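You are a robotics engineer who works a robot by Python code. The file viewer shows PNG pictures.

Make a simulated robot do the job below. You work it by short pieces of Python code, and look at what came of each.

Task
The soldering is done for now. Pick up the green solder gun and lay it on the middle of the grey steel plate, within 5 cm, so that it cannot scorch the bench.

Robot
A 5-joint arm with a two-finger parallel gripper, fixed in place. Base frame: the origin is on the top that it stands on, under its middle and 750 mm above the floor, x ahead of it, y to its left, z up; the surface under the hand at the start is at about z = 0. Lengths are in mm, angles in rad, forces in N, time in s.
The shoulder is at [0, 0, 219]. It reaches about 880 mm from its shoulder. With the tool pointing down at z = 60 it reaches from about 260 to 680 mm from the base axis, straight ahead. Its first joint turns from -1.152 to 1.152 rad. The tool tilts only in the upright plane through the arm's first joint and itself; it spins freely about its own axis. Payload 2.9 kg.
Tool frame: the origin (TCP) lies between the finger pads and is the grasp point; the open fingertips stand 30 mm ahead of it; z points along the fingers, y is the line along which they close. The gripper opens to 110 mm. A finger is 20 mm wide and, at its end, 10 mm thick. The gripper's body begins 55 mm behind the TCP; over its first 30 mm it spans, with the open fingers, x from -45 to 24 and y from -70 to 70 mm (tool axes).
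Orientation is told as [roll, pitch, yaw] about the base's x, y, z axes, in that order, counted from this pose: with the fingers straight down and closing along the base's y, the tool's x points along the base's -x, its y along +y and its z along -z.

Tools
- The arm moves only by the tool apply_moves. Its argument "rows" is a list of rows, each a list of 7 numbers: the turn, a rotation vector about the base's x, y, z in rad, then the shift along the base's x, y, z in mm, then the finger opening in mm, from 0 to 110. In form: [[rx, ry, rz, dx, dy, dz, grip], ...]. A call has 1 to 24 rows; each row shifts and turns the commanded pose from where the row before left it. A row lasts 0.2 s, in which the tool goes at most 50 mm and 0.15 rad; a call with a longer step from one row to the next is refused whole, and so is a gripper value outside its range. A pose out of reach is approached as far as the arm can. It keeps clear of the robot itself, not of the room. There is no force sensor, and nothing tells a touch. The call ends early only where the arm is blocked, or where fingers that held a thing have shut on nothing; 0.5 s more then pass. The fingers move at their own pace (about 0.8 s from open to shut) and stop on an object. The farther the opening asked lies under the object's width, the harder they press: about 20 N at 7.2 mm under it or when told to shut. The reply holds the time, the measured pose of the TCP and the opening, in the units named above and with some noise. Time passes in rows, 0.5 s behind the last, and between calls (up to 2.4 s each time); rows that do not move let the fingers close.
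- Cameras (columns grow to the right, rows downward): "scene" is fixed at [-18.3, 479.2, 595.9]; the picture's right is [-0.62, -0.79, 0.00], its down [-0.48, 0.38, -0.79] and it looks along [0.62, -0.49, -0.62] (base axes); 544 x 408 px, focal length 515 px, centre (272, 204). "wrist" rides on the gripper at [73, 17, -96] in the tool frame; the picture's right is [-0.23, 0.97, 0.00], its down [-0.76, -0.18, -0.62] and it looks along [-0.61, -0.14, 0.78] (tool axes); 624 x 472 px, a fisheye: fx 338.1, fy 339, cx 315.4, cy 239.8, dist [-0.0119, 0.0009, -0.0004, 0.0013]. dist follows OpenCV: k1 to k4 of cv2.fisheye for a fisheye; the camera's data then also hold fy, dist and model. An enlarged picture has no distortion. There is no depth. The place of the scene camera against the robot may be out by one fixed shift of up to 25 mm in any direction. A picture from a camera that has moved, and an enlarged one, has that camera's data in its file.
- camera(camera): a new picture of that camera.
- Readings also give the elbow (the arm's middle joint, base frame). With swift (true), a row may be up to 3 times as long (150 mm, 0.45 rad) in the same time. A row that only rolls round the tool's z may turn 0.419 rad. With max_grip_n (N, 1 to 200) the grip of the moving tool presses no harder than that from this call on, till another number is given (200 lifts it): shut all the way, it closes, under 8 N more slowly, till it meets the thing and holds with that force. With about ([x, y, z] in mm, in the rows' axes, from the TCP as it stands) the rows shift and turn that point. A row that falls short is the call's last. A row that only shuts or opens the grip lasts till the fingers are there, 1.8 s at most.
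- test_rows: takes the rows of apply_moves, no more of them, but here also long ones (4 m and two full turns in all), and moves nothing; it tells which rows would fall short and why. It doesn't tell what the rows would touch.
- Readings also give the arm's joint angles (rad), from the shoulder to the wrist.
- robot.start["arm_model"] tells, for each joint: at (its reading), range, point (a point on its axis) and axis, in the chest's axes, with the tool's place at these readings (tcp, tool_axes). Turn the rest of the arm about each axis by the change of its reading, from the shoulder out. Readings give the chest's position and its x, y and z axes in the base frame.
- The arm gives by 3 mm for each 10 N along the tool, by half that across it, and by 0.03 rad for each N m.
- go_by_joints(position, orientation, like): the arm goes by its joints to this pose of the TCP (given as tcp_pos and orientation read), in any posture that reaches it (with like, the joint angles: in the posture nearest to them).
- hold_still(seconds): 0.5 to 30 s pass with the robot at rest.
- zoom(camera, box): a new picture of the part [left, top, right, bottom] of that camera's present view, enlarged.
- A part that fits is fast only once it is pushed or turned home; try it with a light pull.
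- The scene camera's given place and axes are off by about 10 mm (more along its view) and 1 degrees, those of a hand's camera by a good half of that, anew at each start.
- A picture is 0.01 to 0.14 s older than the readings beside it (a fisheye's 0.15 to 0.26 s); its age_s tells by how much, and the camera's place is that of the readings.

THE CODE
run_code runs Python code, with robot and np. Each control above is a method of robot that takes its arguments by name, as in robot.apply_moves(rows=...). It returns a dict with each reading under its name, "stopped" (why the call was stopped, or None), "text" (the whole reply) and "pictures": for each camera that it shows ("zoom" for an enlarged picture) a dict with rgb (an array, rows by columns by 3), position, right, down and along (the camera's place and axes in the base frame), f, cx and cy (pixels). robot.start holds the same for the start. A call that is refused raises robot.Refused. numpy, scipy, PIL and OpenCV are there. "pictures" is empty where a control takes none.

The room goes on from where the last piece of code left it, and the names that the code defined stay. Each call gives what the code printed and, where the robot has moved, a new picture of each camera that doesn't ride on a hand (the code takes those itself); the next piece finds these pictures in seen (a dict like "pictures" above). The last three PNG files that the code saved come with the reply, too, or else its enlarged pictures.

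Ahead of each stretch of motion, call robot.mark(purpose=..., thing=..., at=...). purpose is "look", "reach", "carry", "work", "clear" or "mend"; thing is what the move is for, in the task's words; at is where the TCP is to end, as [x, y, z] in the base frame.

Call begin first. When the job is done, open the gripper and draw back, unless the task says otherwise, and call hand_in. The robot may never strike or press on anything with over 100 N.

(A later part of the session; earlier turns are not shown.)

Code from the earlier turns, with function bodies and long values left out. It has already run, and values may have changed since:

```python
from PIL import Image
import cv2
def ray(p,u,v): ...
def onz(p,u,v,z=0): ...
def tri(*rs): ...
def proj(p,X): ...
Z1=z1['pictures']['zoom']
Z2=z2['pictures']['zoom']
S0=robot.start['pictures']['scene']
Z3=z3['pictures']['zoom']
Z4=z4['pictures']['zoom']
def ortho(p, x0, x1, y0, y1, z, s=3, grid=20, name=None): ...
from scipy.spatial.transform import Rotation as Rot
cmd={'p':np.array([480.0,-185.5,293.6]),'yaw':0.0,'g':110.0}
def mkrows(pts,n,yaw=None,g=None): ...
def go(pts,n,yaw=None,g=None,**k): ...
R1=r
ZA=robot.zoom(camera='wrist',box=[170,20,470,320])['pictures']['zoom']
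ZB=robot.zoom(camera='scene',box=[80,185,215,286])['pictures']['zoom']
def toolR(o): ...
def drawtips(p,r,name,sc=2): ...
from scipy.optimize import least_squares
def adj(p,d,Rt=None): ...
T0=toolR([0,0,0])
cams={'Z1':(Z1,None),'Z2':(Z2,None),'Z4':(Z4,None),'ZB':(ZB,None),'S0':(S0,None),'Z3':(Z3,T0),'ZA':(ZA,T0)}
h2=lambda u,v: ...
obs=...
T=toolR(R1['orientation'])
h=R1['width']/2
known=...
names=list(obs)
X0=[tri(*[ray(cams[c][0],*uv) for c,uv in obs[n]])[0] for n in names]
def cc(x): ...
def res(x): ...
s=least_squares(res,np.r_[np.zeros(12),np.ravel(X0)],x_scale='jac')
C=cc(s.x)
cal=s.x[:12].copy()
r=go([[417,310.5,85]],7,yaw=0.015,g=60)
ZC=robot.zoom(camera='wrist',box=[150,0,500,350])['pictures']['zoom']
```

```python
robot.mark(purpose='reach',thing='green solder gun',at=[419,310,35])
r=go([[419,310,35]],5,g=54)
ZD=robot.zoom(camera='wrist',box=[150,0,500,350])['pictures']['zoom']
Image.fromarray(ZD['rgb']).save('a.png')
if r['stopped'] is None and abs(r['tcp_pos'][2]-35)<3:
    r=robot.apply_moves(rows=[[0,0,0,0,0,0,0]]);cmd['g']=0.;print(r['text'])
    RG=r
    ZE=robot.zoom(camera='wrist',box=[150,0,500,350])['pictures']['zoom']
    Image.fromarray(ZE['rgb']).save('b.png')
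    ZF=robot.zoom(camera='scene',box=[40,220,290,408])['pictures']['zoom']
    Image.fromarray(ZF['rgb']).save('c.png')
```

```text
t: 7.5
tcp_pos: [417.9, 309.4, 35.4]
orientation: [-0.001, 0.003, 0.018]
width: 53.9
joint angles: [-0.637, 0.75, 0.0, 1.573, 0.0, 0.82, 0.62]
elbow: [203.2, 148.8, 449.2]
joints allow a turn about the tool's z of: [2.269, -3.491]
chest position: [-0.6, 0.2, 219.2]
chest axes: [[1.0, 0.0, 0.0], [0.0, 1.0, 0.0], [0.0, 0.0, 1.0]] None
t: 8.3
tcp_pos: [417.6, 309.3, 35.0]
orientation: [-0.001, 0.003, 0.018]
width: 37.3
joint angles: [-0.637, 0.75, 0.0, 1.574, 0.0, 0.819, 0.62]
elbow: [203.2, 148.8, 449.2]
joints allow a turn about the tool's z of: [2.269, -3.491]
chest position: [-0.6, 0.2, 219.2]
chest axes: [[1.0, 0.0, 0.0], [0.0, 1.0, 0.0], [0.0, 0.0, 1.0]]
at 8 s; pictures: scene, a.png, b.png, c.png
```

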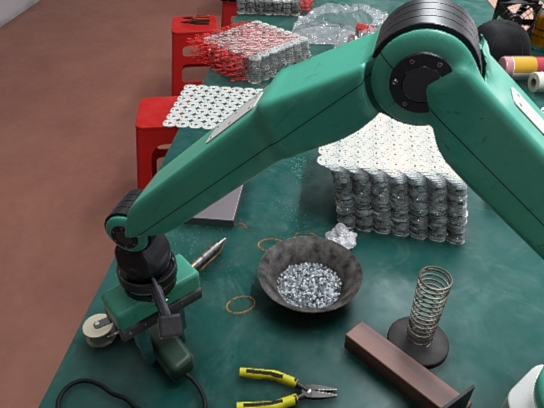

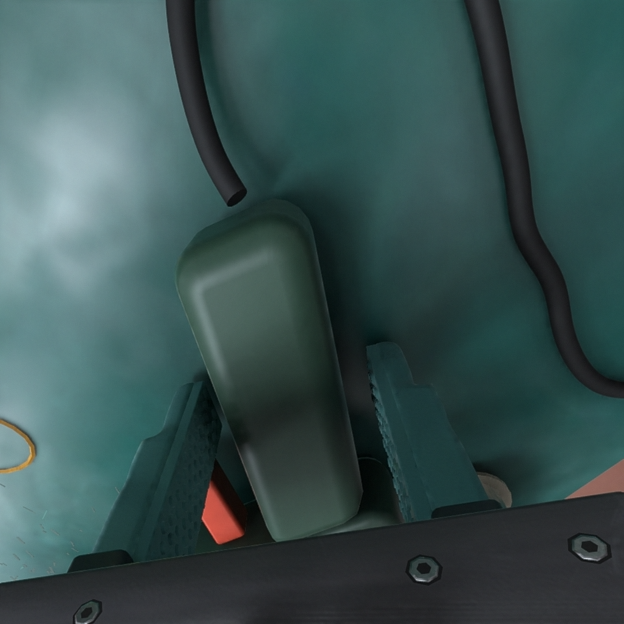

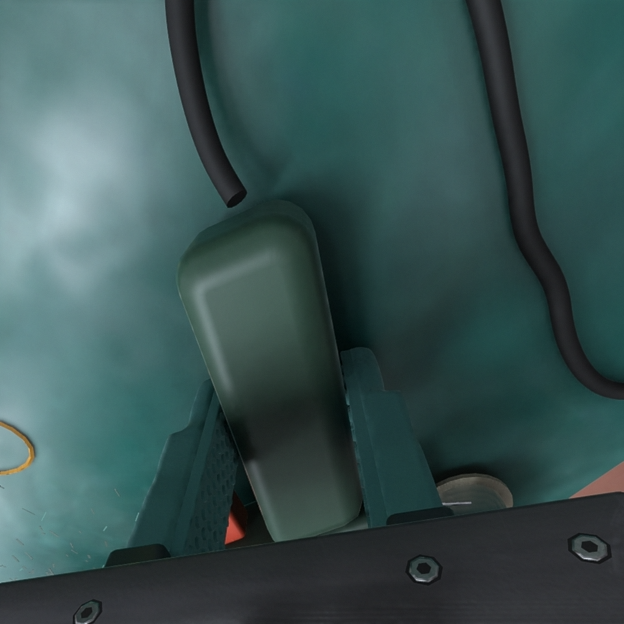

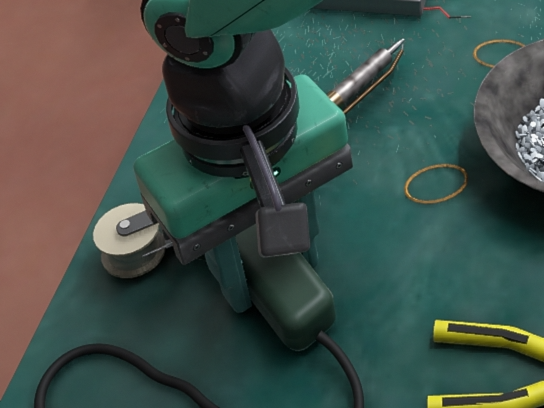

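```python
robot.mark(purpose='carry',thing='green solder gun',at=[612,83,52])
r=go([[421,308.5,70],[440,292,105]],7)
ZG=robot.zoom(camera='wrist',box=[150,0,500,350])['pictures']['zoom']
Image.fromarray(ZG['rgb']).save('b.png')
ZH=robot.zoom(camera='scene',box=[20,180,324,408])['pictures']['zoom']
Image.fromarray(ZH['rgb']).resize((1088,816),Image.LANCZOS).save('c.png')
```

```text
t: 10.1
tcp_pos: [440.2, 293.3, 105.6]
orientation: [-0.004, 0.005, 0.018]
width: 37.3
joint angles: [-0.586, 0.658, 0.0, 1.501, 0.0, 0.99, 0.571]
elbow: [190.5, 126.8, 470.5]
joints allow a turn about the tool's z of: [2.443, -3.491]
chest position: [-0.6, 0.2, 219.2]
chest axes: [[1.0, 0.0, 0.0], [0.0, 1.0, 0.0], [0.0, 0.0, 1.0]] None
at 10 s; pictures: scene, b.png, c.png
```

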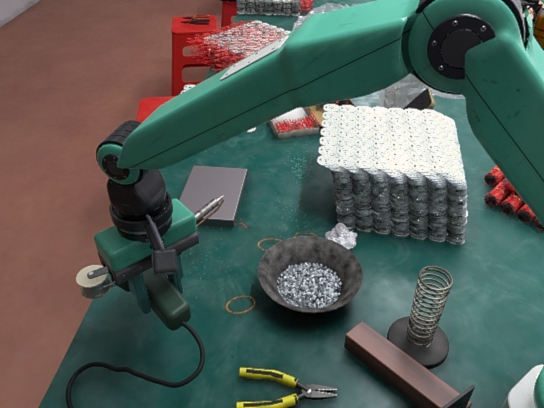

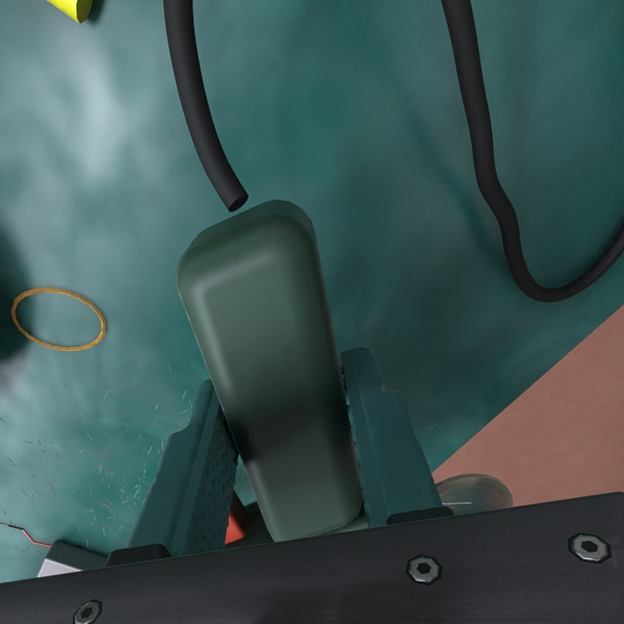

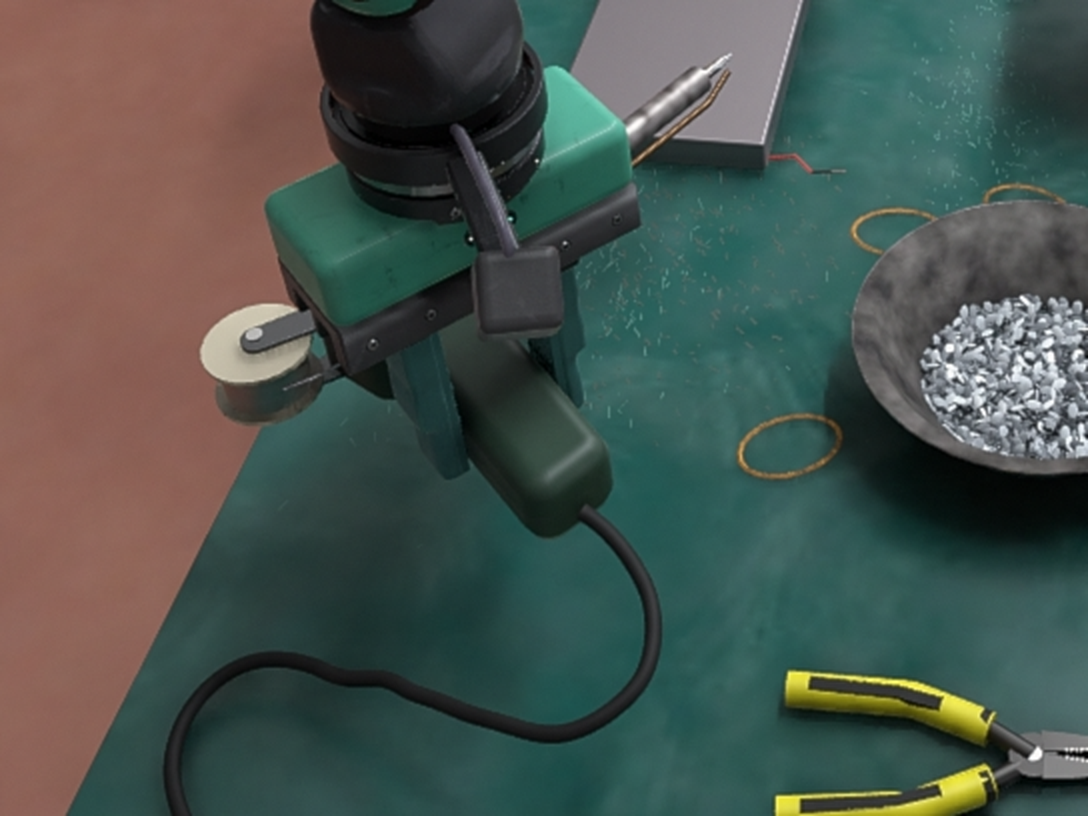

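```python
pts=[[525,195,112],[595,103,97],[611.5,83.5,72]]
rows,new,Q=mkrows(pts,14,yaw=0.315);print(robot.test_rows(rows=rows)['text']);print(Q)
robot.mark(purpose='carry',thing='green solder gun',at=[611.5,83.5,51])
r=go(pts,14,yaw=0.315)
W2=robot.camera(camera='wrist')['pictures']['wrist']
ZI=robot.zoom(camera='wrist',box=[150,0,500,350])['pictures']['zoom']
Image.fromarray(ZI['rgb']).save('b.png')
ZJ=robot.zoom(camera='scene',box=[140,120,310,248])['pictures']['zoom']
drawtips(adj(ZJ,cal[:6]),r,'c.png')
Image.fromarray(W2['rgb']).save('a.png');R2=r
```

```text
every row is in reach
[[440.  292.  105. ]
 [442.3 289.5 105.2]
 [449.2 282.1 105.6]
 [460.2 270.  106.4]
 [474.9 253.9 107.4]
 [492.5 234.  108.8]
 [512.  211.  110.6]
 [532.6 185.3 112.9]
 [552.8 158.7 114.3]
 [571.  134.2 112.2]
 [586.1 114.3 105.1]
 [597.5 100.   94. ]
 [605.3  90.7  82.6]
 [609.9  85.3  74.7]
 [611.5  83.5  72. ]]
t: 13.3
tcp_pos: [613.0, 84.0, 71.6]
orientation: [-0.001, -0.001, 0.312]
width: 37.3
joint angles: [-0.134, 0.967, 0.0, 1.031, 0.0, 1.141, -0.178]
elbow: [293.8, 40.2, 387.3]
joints allow a turn about the tool's z of: [3.142, -2.793]
chest position: [-0.6, 0.2, 219.2]
chest axes: [[1.0, 0.0, 0.0], [0.0, 1.0, 0.0], [0.0, 0.0, 1.0]] None
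c.png [[593.2347678839318, 467.95468242759955], [536.6596724470648, 444.24820311344024], [558.4183864603585, 426.575499669504], [614.8030270959435, 449.9475456235246]]
c.png [[510.0213725684859, 537.4287636989499], [452.7386195387046, 512.4099464888175], [429.4687225482819, 531.3100519100956], [486.94012677126796, 556.6990787760024]]
at 13 s; pictures: scene, b.png, c.png, a.png
```

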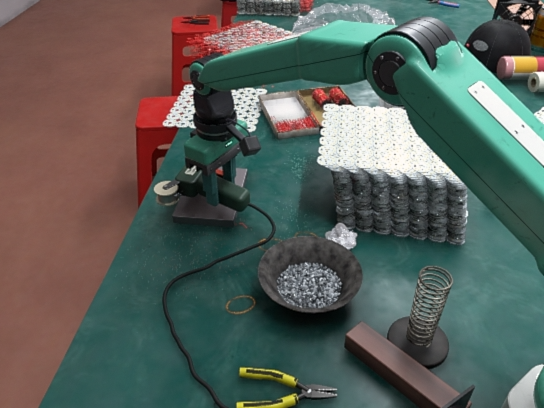

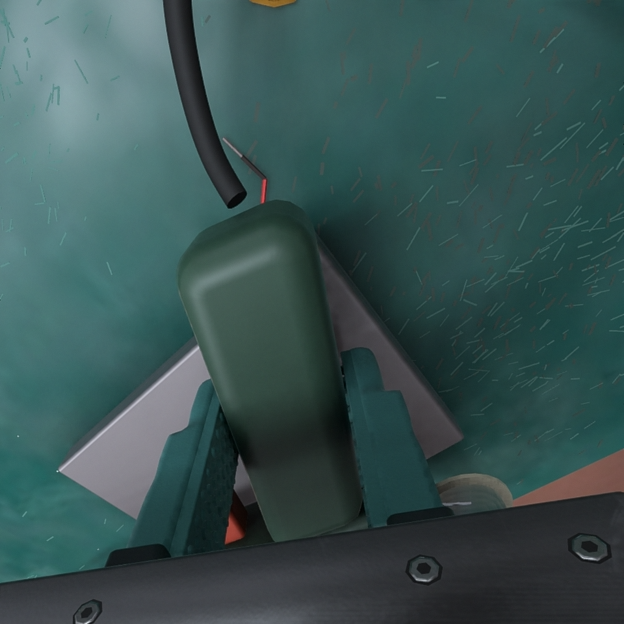

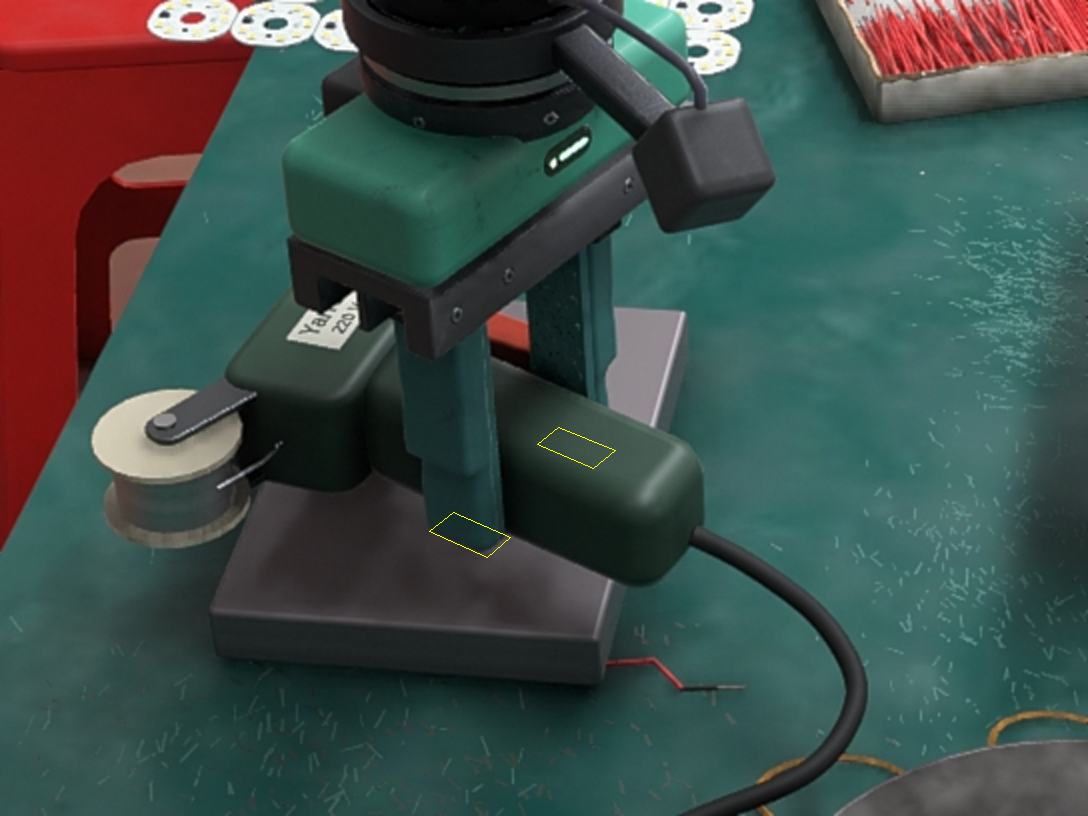

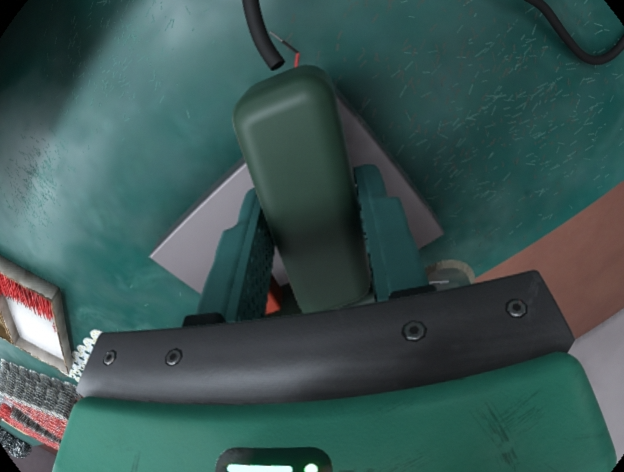

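```python
ZIa=adj(ZI,cal[6:],toolR(R2['orientation']))
for P_ in (ZI,ZIa):
    a=tri(ray(P_,59,470),ray(C['Z2'],405,100));b=tri(ray(P_,463,438),ray(C['Z2'],97,294))
    print(a,b,(a[0]+b[0])/2)
    print(onz(P_,59,470,16),onz(P_,463,438,16),onz(P_,224,139,1))
# plate thickness from its front edge
b0=onz(C['Z2'],350,344,0);o,d=ray(C['Z2'],350,314);t=np.linalg.norm((b0-o)[:2])/np.linalg.norm(d[:2]);print((o+d*t))
```

```text
(array([660.8,  -5.7,  36.8]), [np.float64(0.12946118153891267), np.float64(0.12946118153882002)]) (array([648. , 164.6,  16.1]), [np.float64(1.6551675287135363), np.float64(1.65516752871372)]) [654.4  79.4  26.4]
[680.4 -19.   16. ] [646.1 163.6  16. ] [547.6  57.8   1. ]
(array([678.8, -18.7,  21.5]), [np.float64(0.5478866040756066), np.float64(0.5478866040755167)]) (array([648.5, 164.7,  16.4]), [np.float64(1.0687825992318942), np.float64(1.068782599231756)]) [663.7  73.   18.9]
[683.8 -22.7  16. ] [647.5 164.3  16. ] [547.2  56.6   1. ]
[572.1  88.5  16.5]
at 13 s; pictures: none, as the robot has not moved
```

```python
robot.mark(purpose='carry',thing='green solder gun',at=[610,83.5,50.5])
r=go([[610,83.5,50.5]],4);R3=r
ZK=robot.zoom(camera='wrist',box=[150,0,500,350])['pictures']['zoom']
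Image.fromarray(ZK['rgb']).save('b.png')
ZL=robot.zoom(camera='scene',box=[140,120,310,248])['pictures']['zoom']
Image.fromarray(ZL['rgb']).resize((1088,816),Image.LANCZOS).save('c.png')
```

```text
t: 14.4
tcp_pos: [611.9, 84.8, 53.6]
orientation: [-0.001, -0.001, 0.31]
width: 37.3
joint angles: [-0.138, 0.99, 0.0, 1.045, 0.0, 1.103, -0.173]
elbow: [297.3, 42.2, 380.8]
joints allow a turn about the tool's z of: [3.142, -2.793]
chest position: [-0.6, 0.2, 219.2]
chest axes: [[1.0, 0.0, 0.0], [0.0, 1.0, 0.0], [0.0, 0.0, 1.0]] None
at 14 s; pictures: scene, b.png, c.png
```

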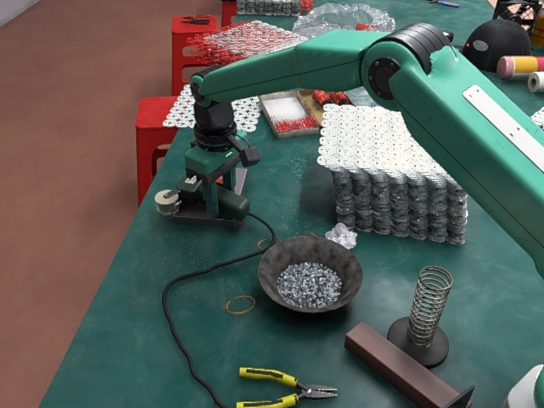

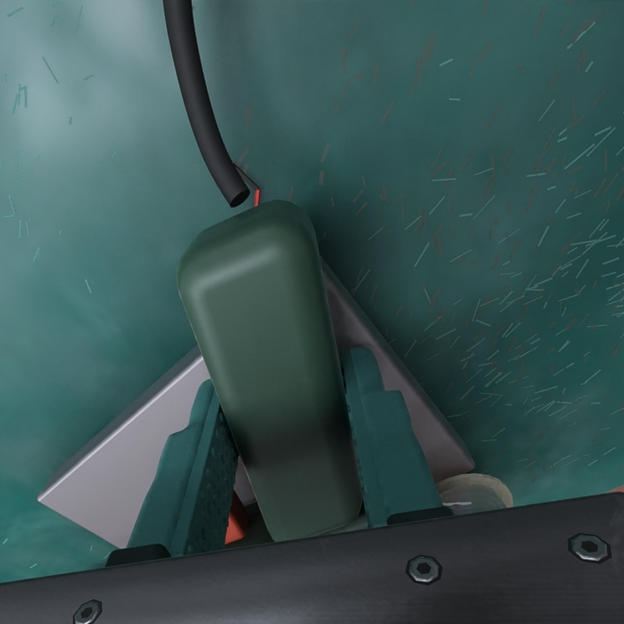

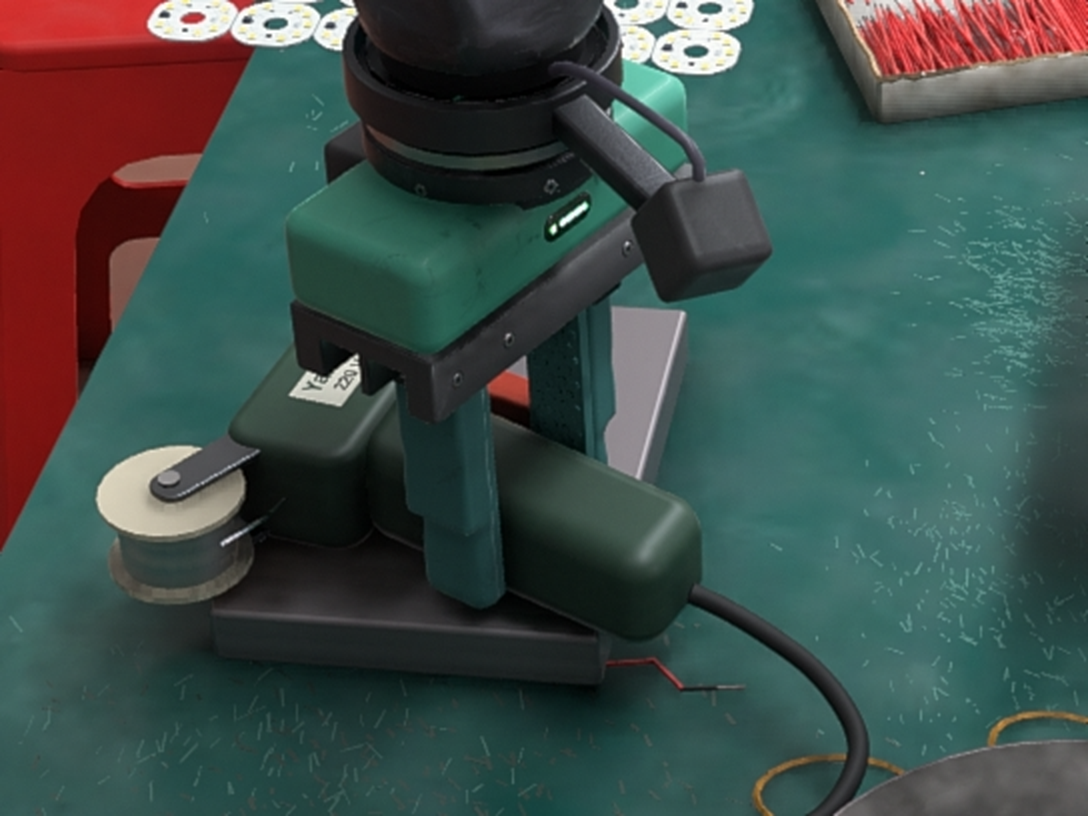

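```python
robot.mark(purpose='clear',thing='green solder gun',at=[580,70,230])
r=robot.apply_moves(rows=[[0,0,0,0,0,0,56]]);cmd['g']=56.;print(r['text'])
rows,new,Q=mkrows([[609,83.3,100],[580,70,230]],9)
for i,row in enumerate(rows): row[6]=float(np.interp(Q[i+1][2],[120,225],[56,110]))
r=robot.apply_moves(rows=rows);cmd.update(new);cmd['g']=110.;print(r['text'],r['stopped']);R4=r
ZM=robot.zoom(camera='wrist',box=[110,0,470,340])['pictures']['zoom']
Image.fromarray(ZM['rgb']).save('b.png')
ZN=robot.zoom(camera='scene',box=[140,120,310,248])['pictures']['zoom']
Image.fromarray(ZN['rgb']).resize((1088,816),Image.LANCZOS).save('c.png')
ortho(adj(ZM,cal[6:],toolR(r['orientation'])),520,820,-90,220,30,s=3,name='o1.png');
```

```text
t: 15.2
tcp_pos: [612.4, 85.1, 50.6]
orientation: [-0.001, -0.001, 0.31]
width: 56.1
joint angles: [-0.138, 0.995, 0.0, 1.047, 0.0, 1.098, -0.173]
elbow: [296.4, 39.7, 378.1]
joints allow a turn about the tool's z of: [3.142, -2.793]
chest position: [-0.6, 0.2, 219.2]
chest axes: [[1.0, 0.0, 0.0], [0.0, 1.0, 0.0], [0.0, 0.0, 1.0]]
t: 17.5
tcp_pos: [578.9, 69.5, 229.6]
orientation: [-0.001, 0.001, 0.31]
width: 109.4
joint angles: [-0.12, 0.707, 0.0, 1.03, 0.0, 1.405, -0.192]
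elbow: [240.4, 29.5, 458.4]
joints allow a turn about the tool's z of: [3.142, -2.793]
chest position: [-0.6, 0.2, 219.2]
chest axes: [[1.0, 0.0, 0.0], [0.0, 1.0, 0.0], [0.0, 0.0, 1.0]] None
at 18 s; pictures: scene, b.png, c.png, o1.png
```

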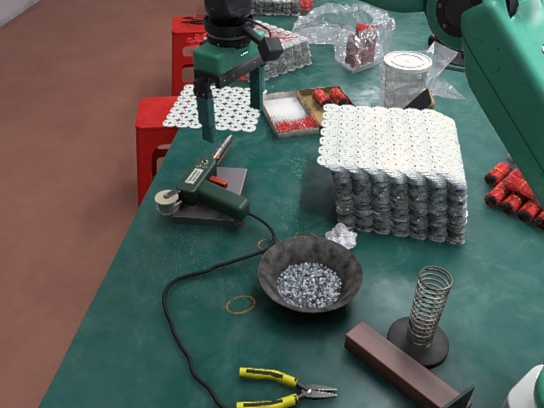

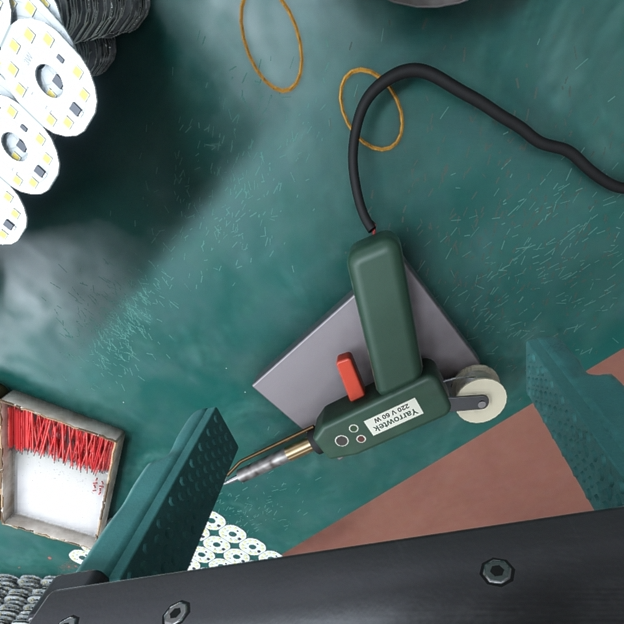

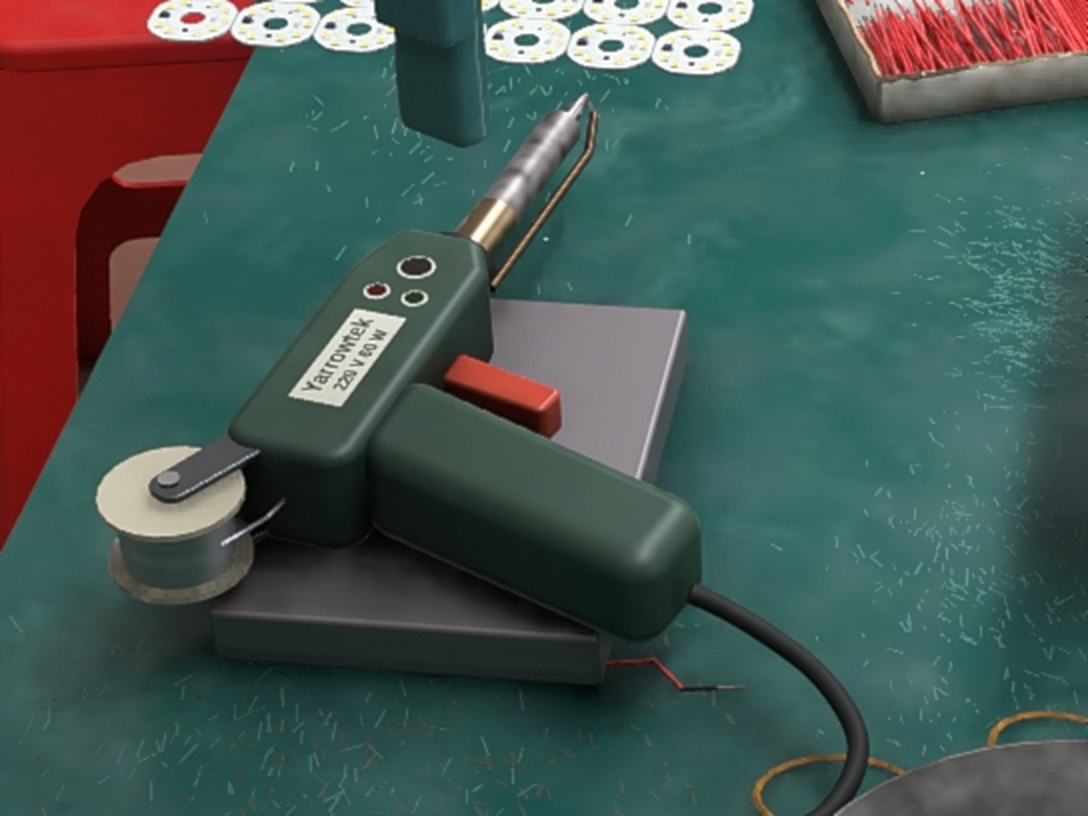

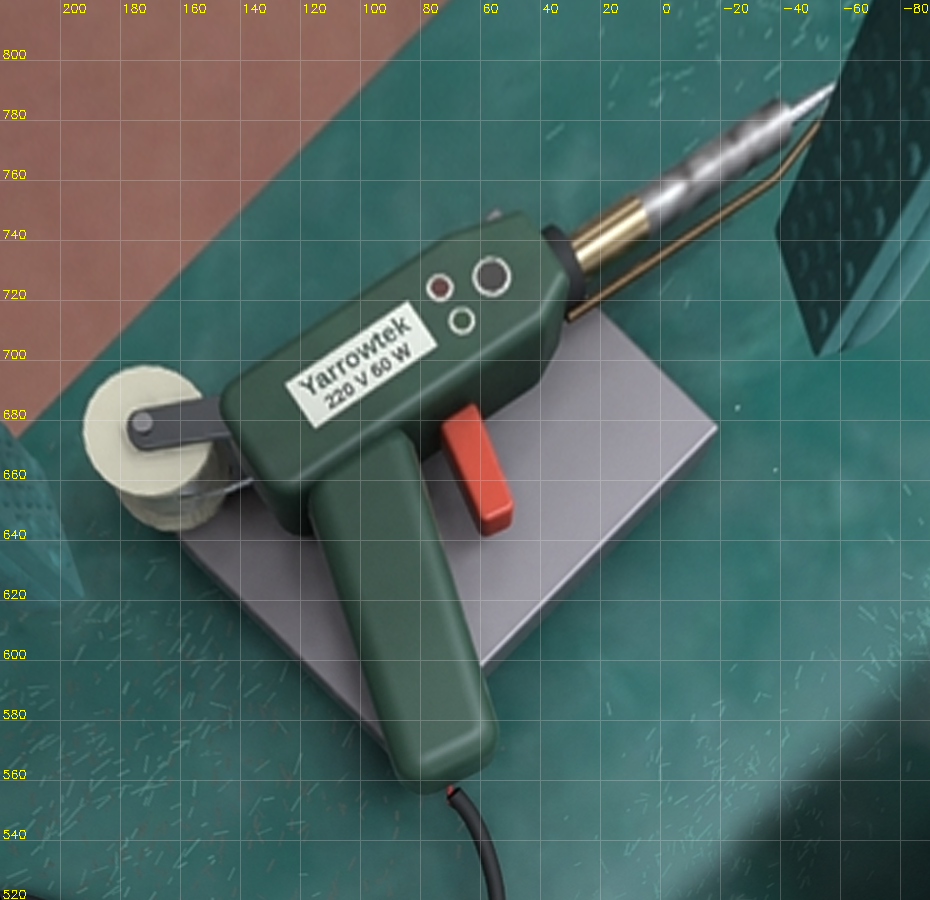

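```python
A=adj(ZM,cal[6:],toolR(R4['orientation']));B=adj(ZN,cal[:6])
print('tip',tri(ray(A,223,484),ray(B,*h2(587,94))))
print('button',tri(ray(A,341.5,440.5),ray(B,*h2(416,266))))
print('handle root',onz(A,395,385,48),'label',onz(A,393,417,53),'plate middle (666,71)')
S1=robot.camera(camera='scene')['pictures']['scene']
Image.fromarray(np.hstack([S0['rgb'],S1['rgb']])).resize((1632,612),Image.LANCZOS).save('d.png')
```

```text
tip (array([785.2, -55.8,  36.5]), [np.float64(0.5645657599788159), np.float64(0.5645657599788211)])
button (array([708.9,  57.1,  55. ]), [np.float64(0.11449773300952312), np.float64(0.1144977330094591)])
handle root [657.3  95.7  48. ] label [683.4  97.1  53. ] plate middle (666,71)
at 18 s; pictures: d.png
```

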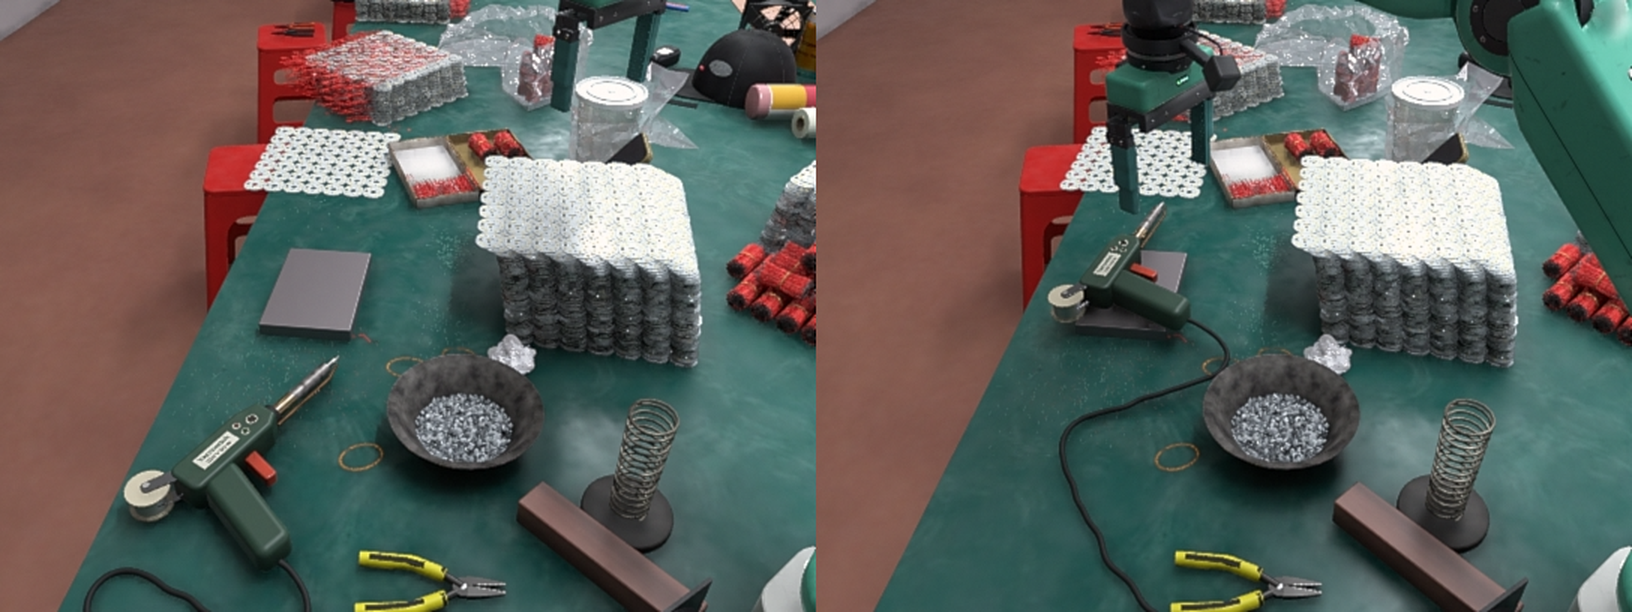

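Request:
hand_in()

```text
Handed in.
```

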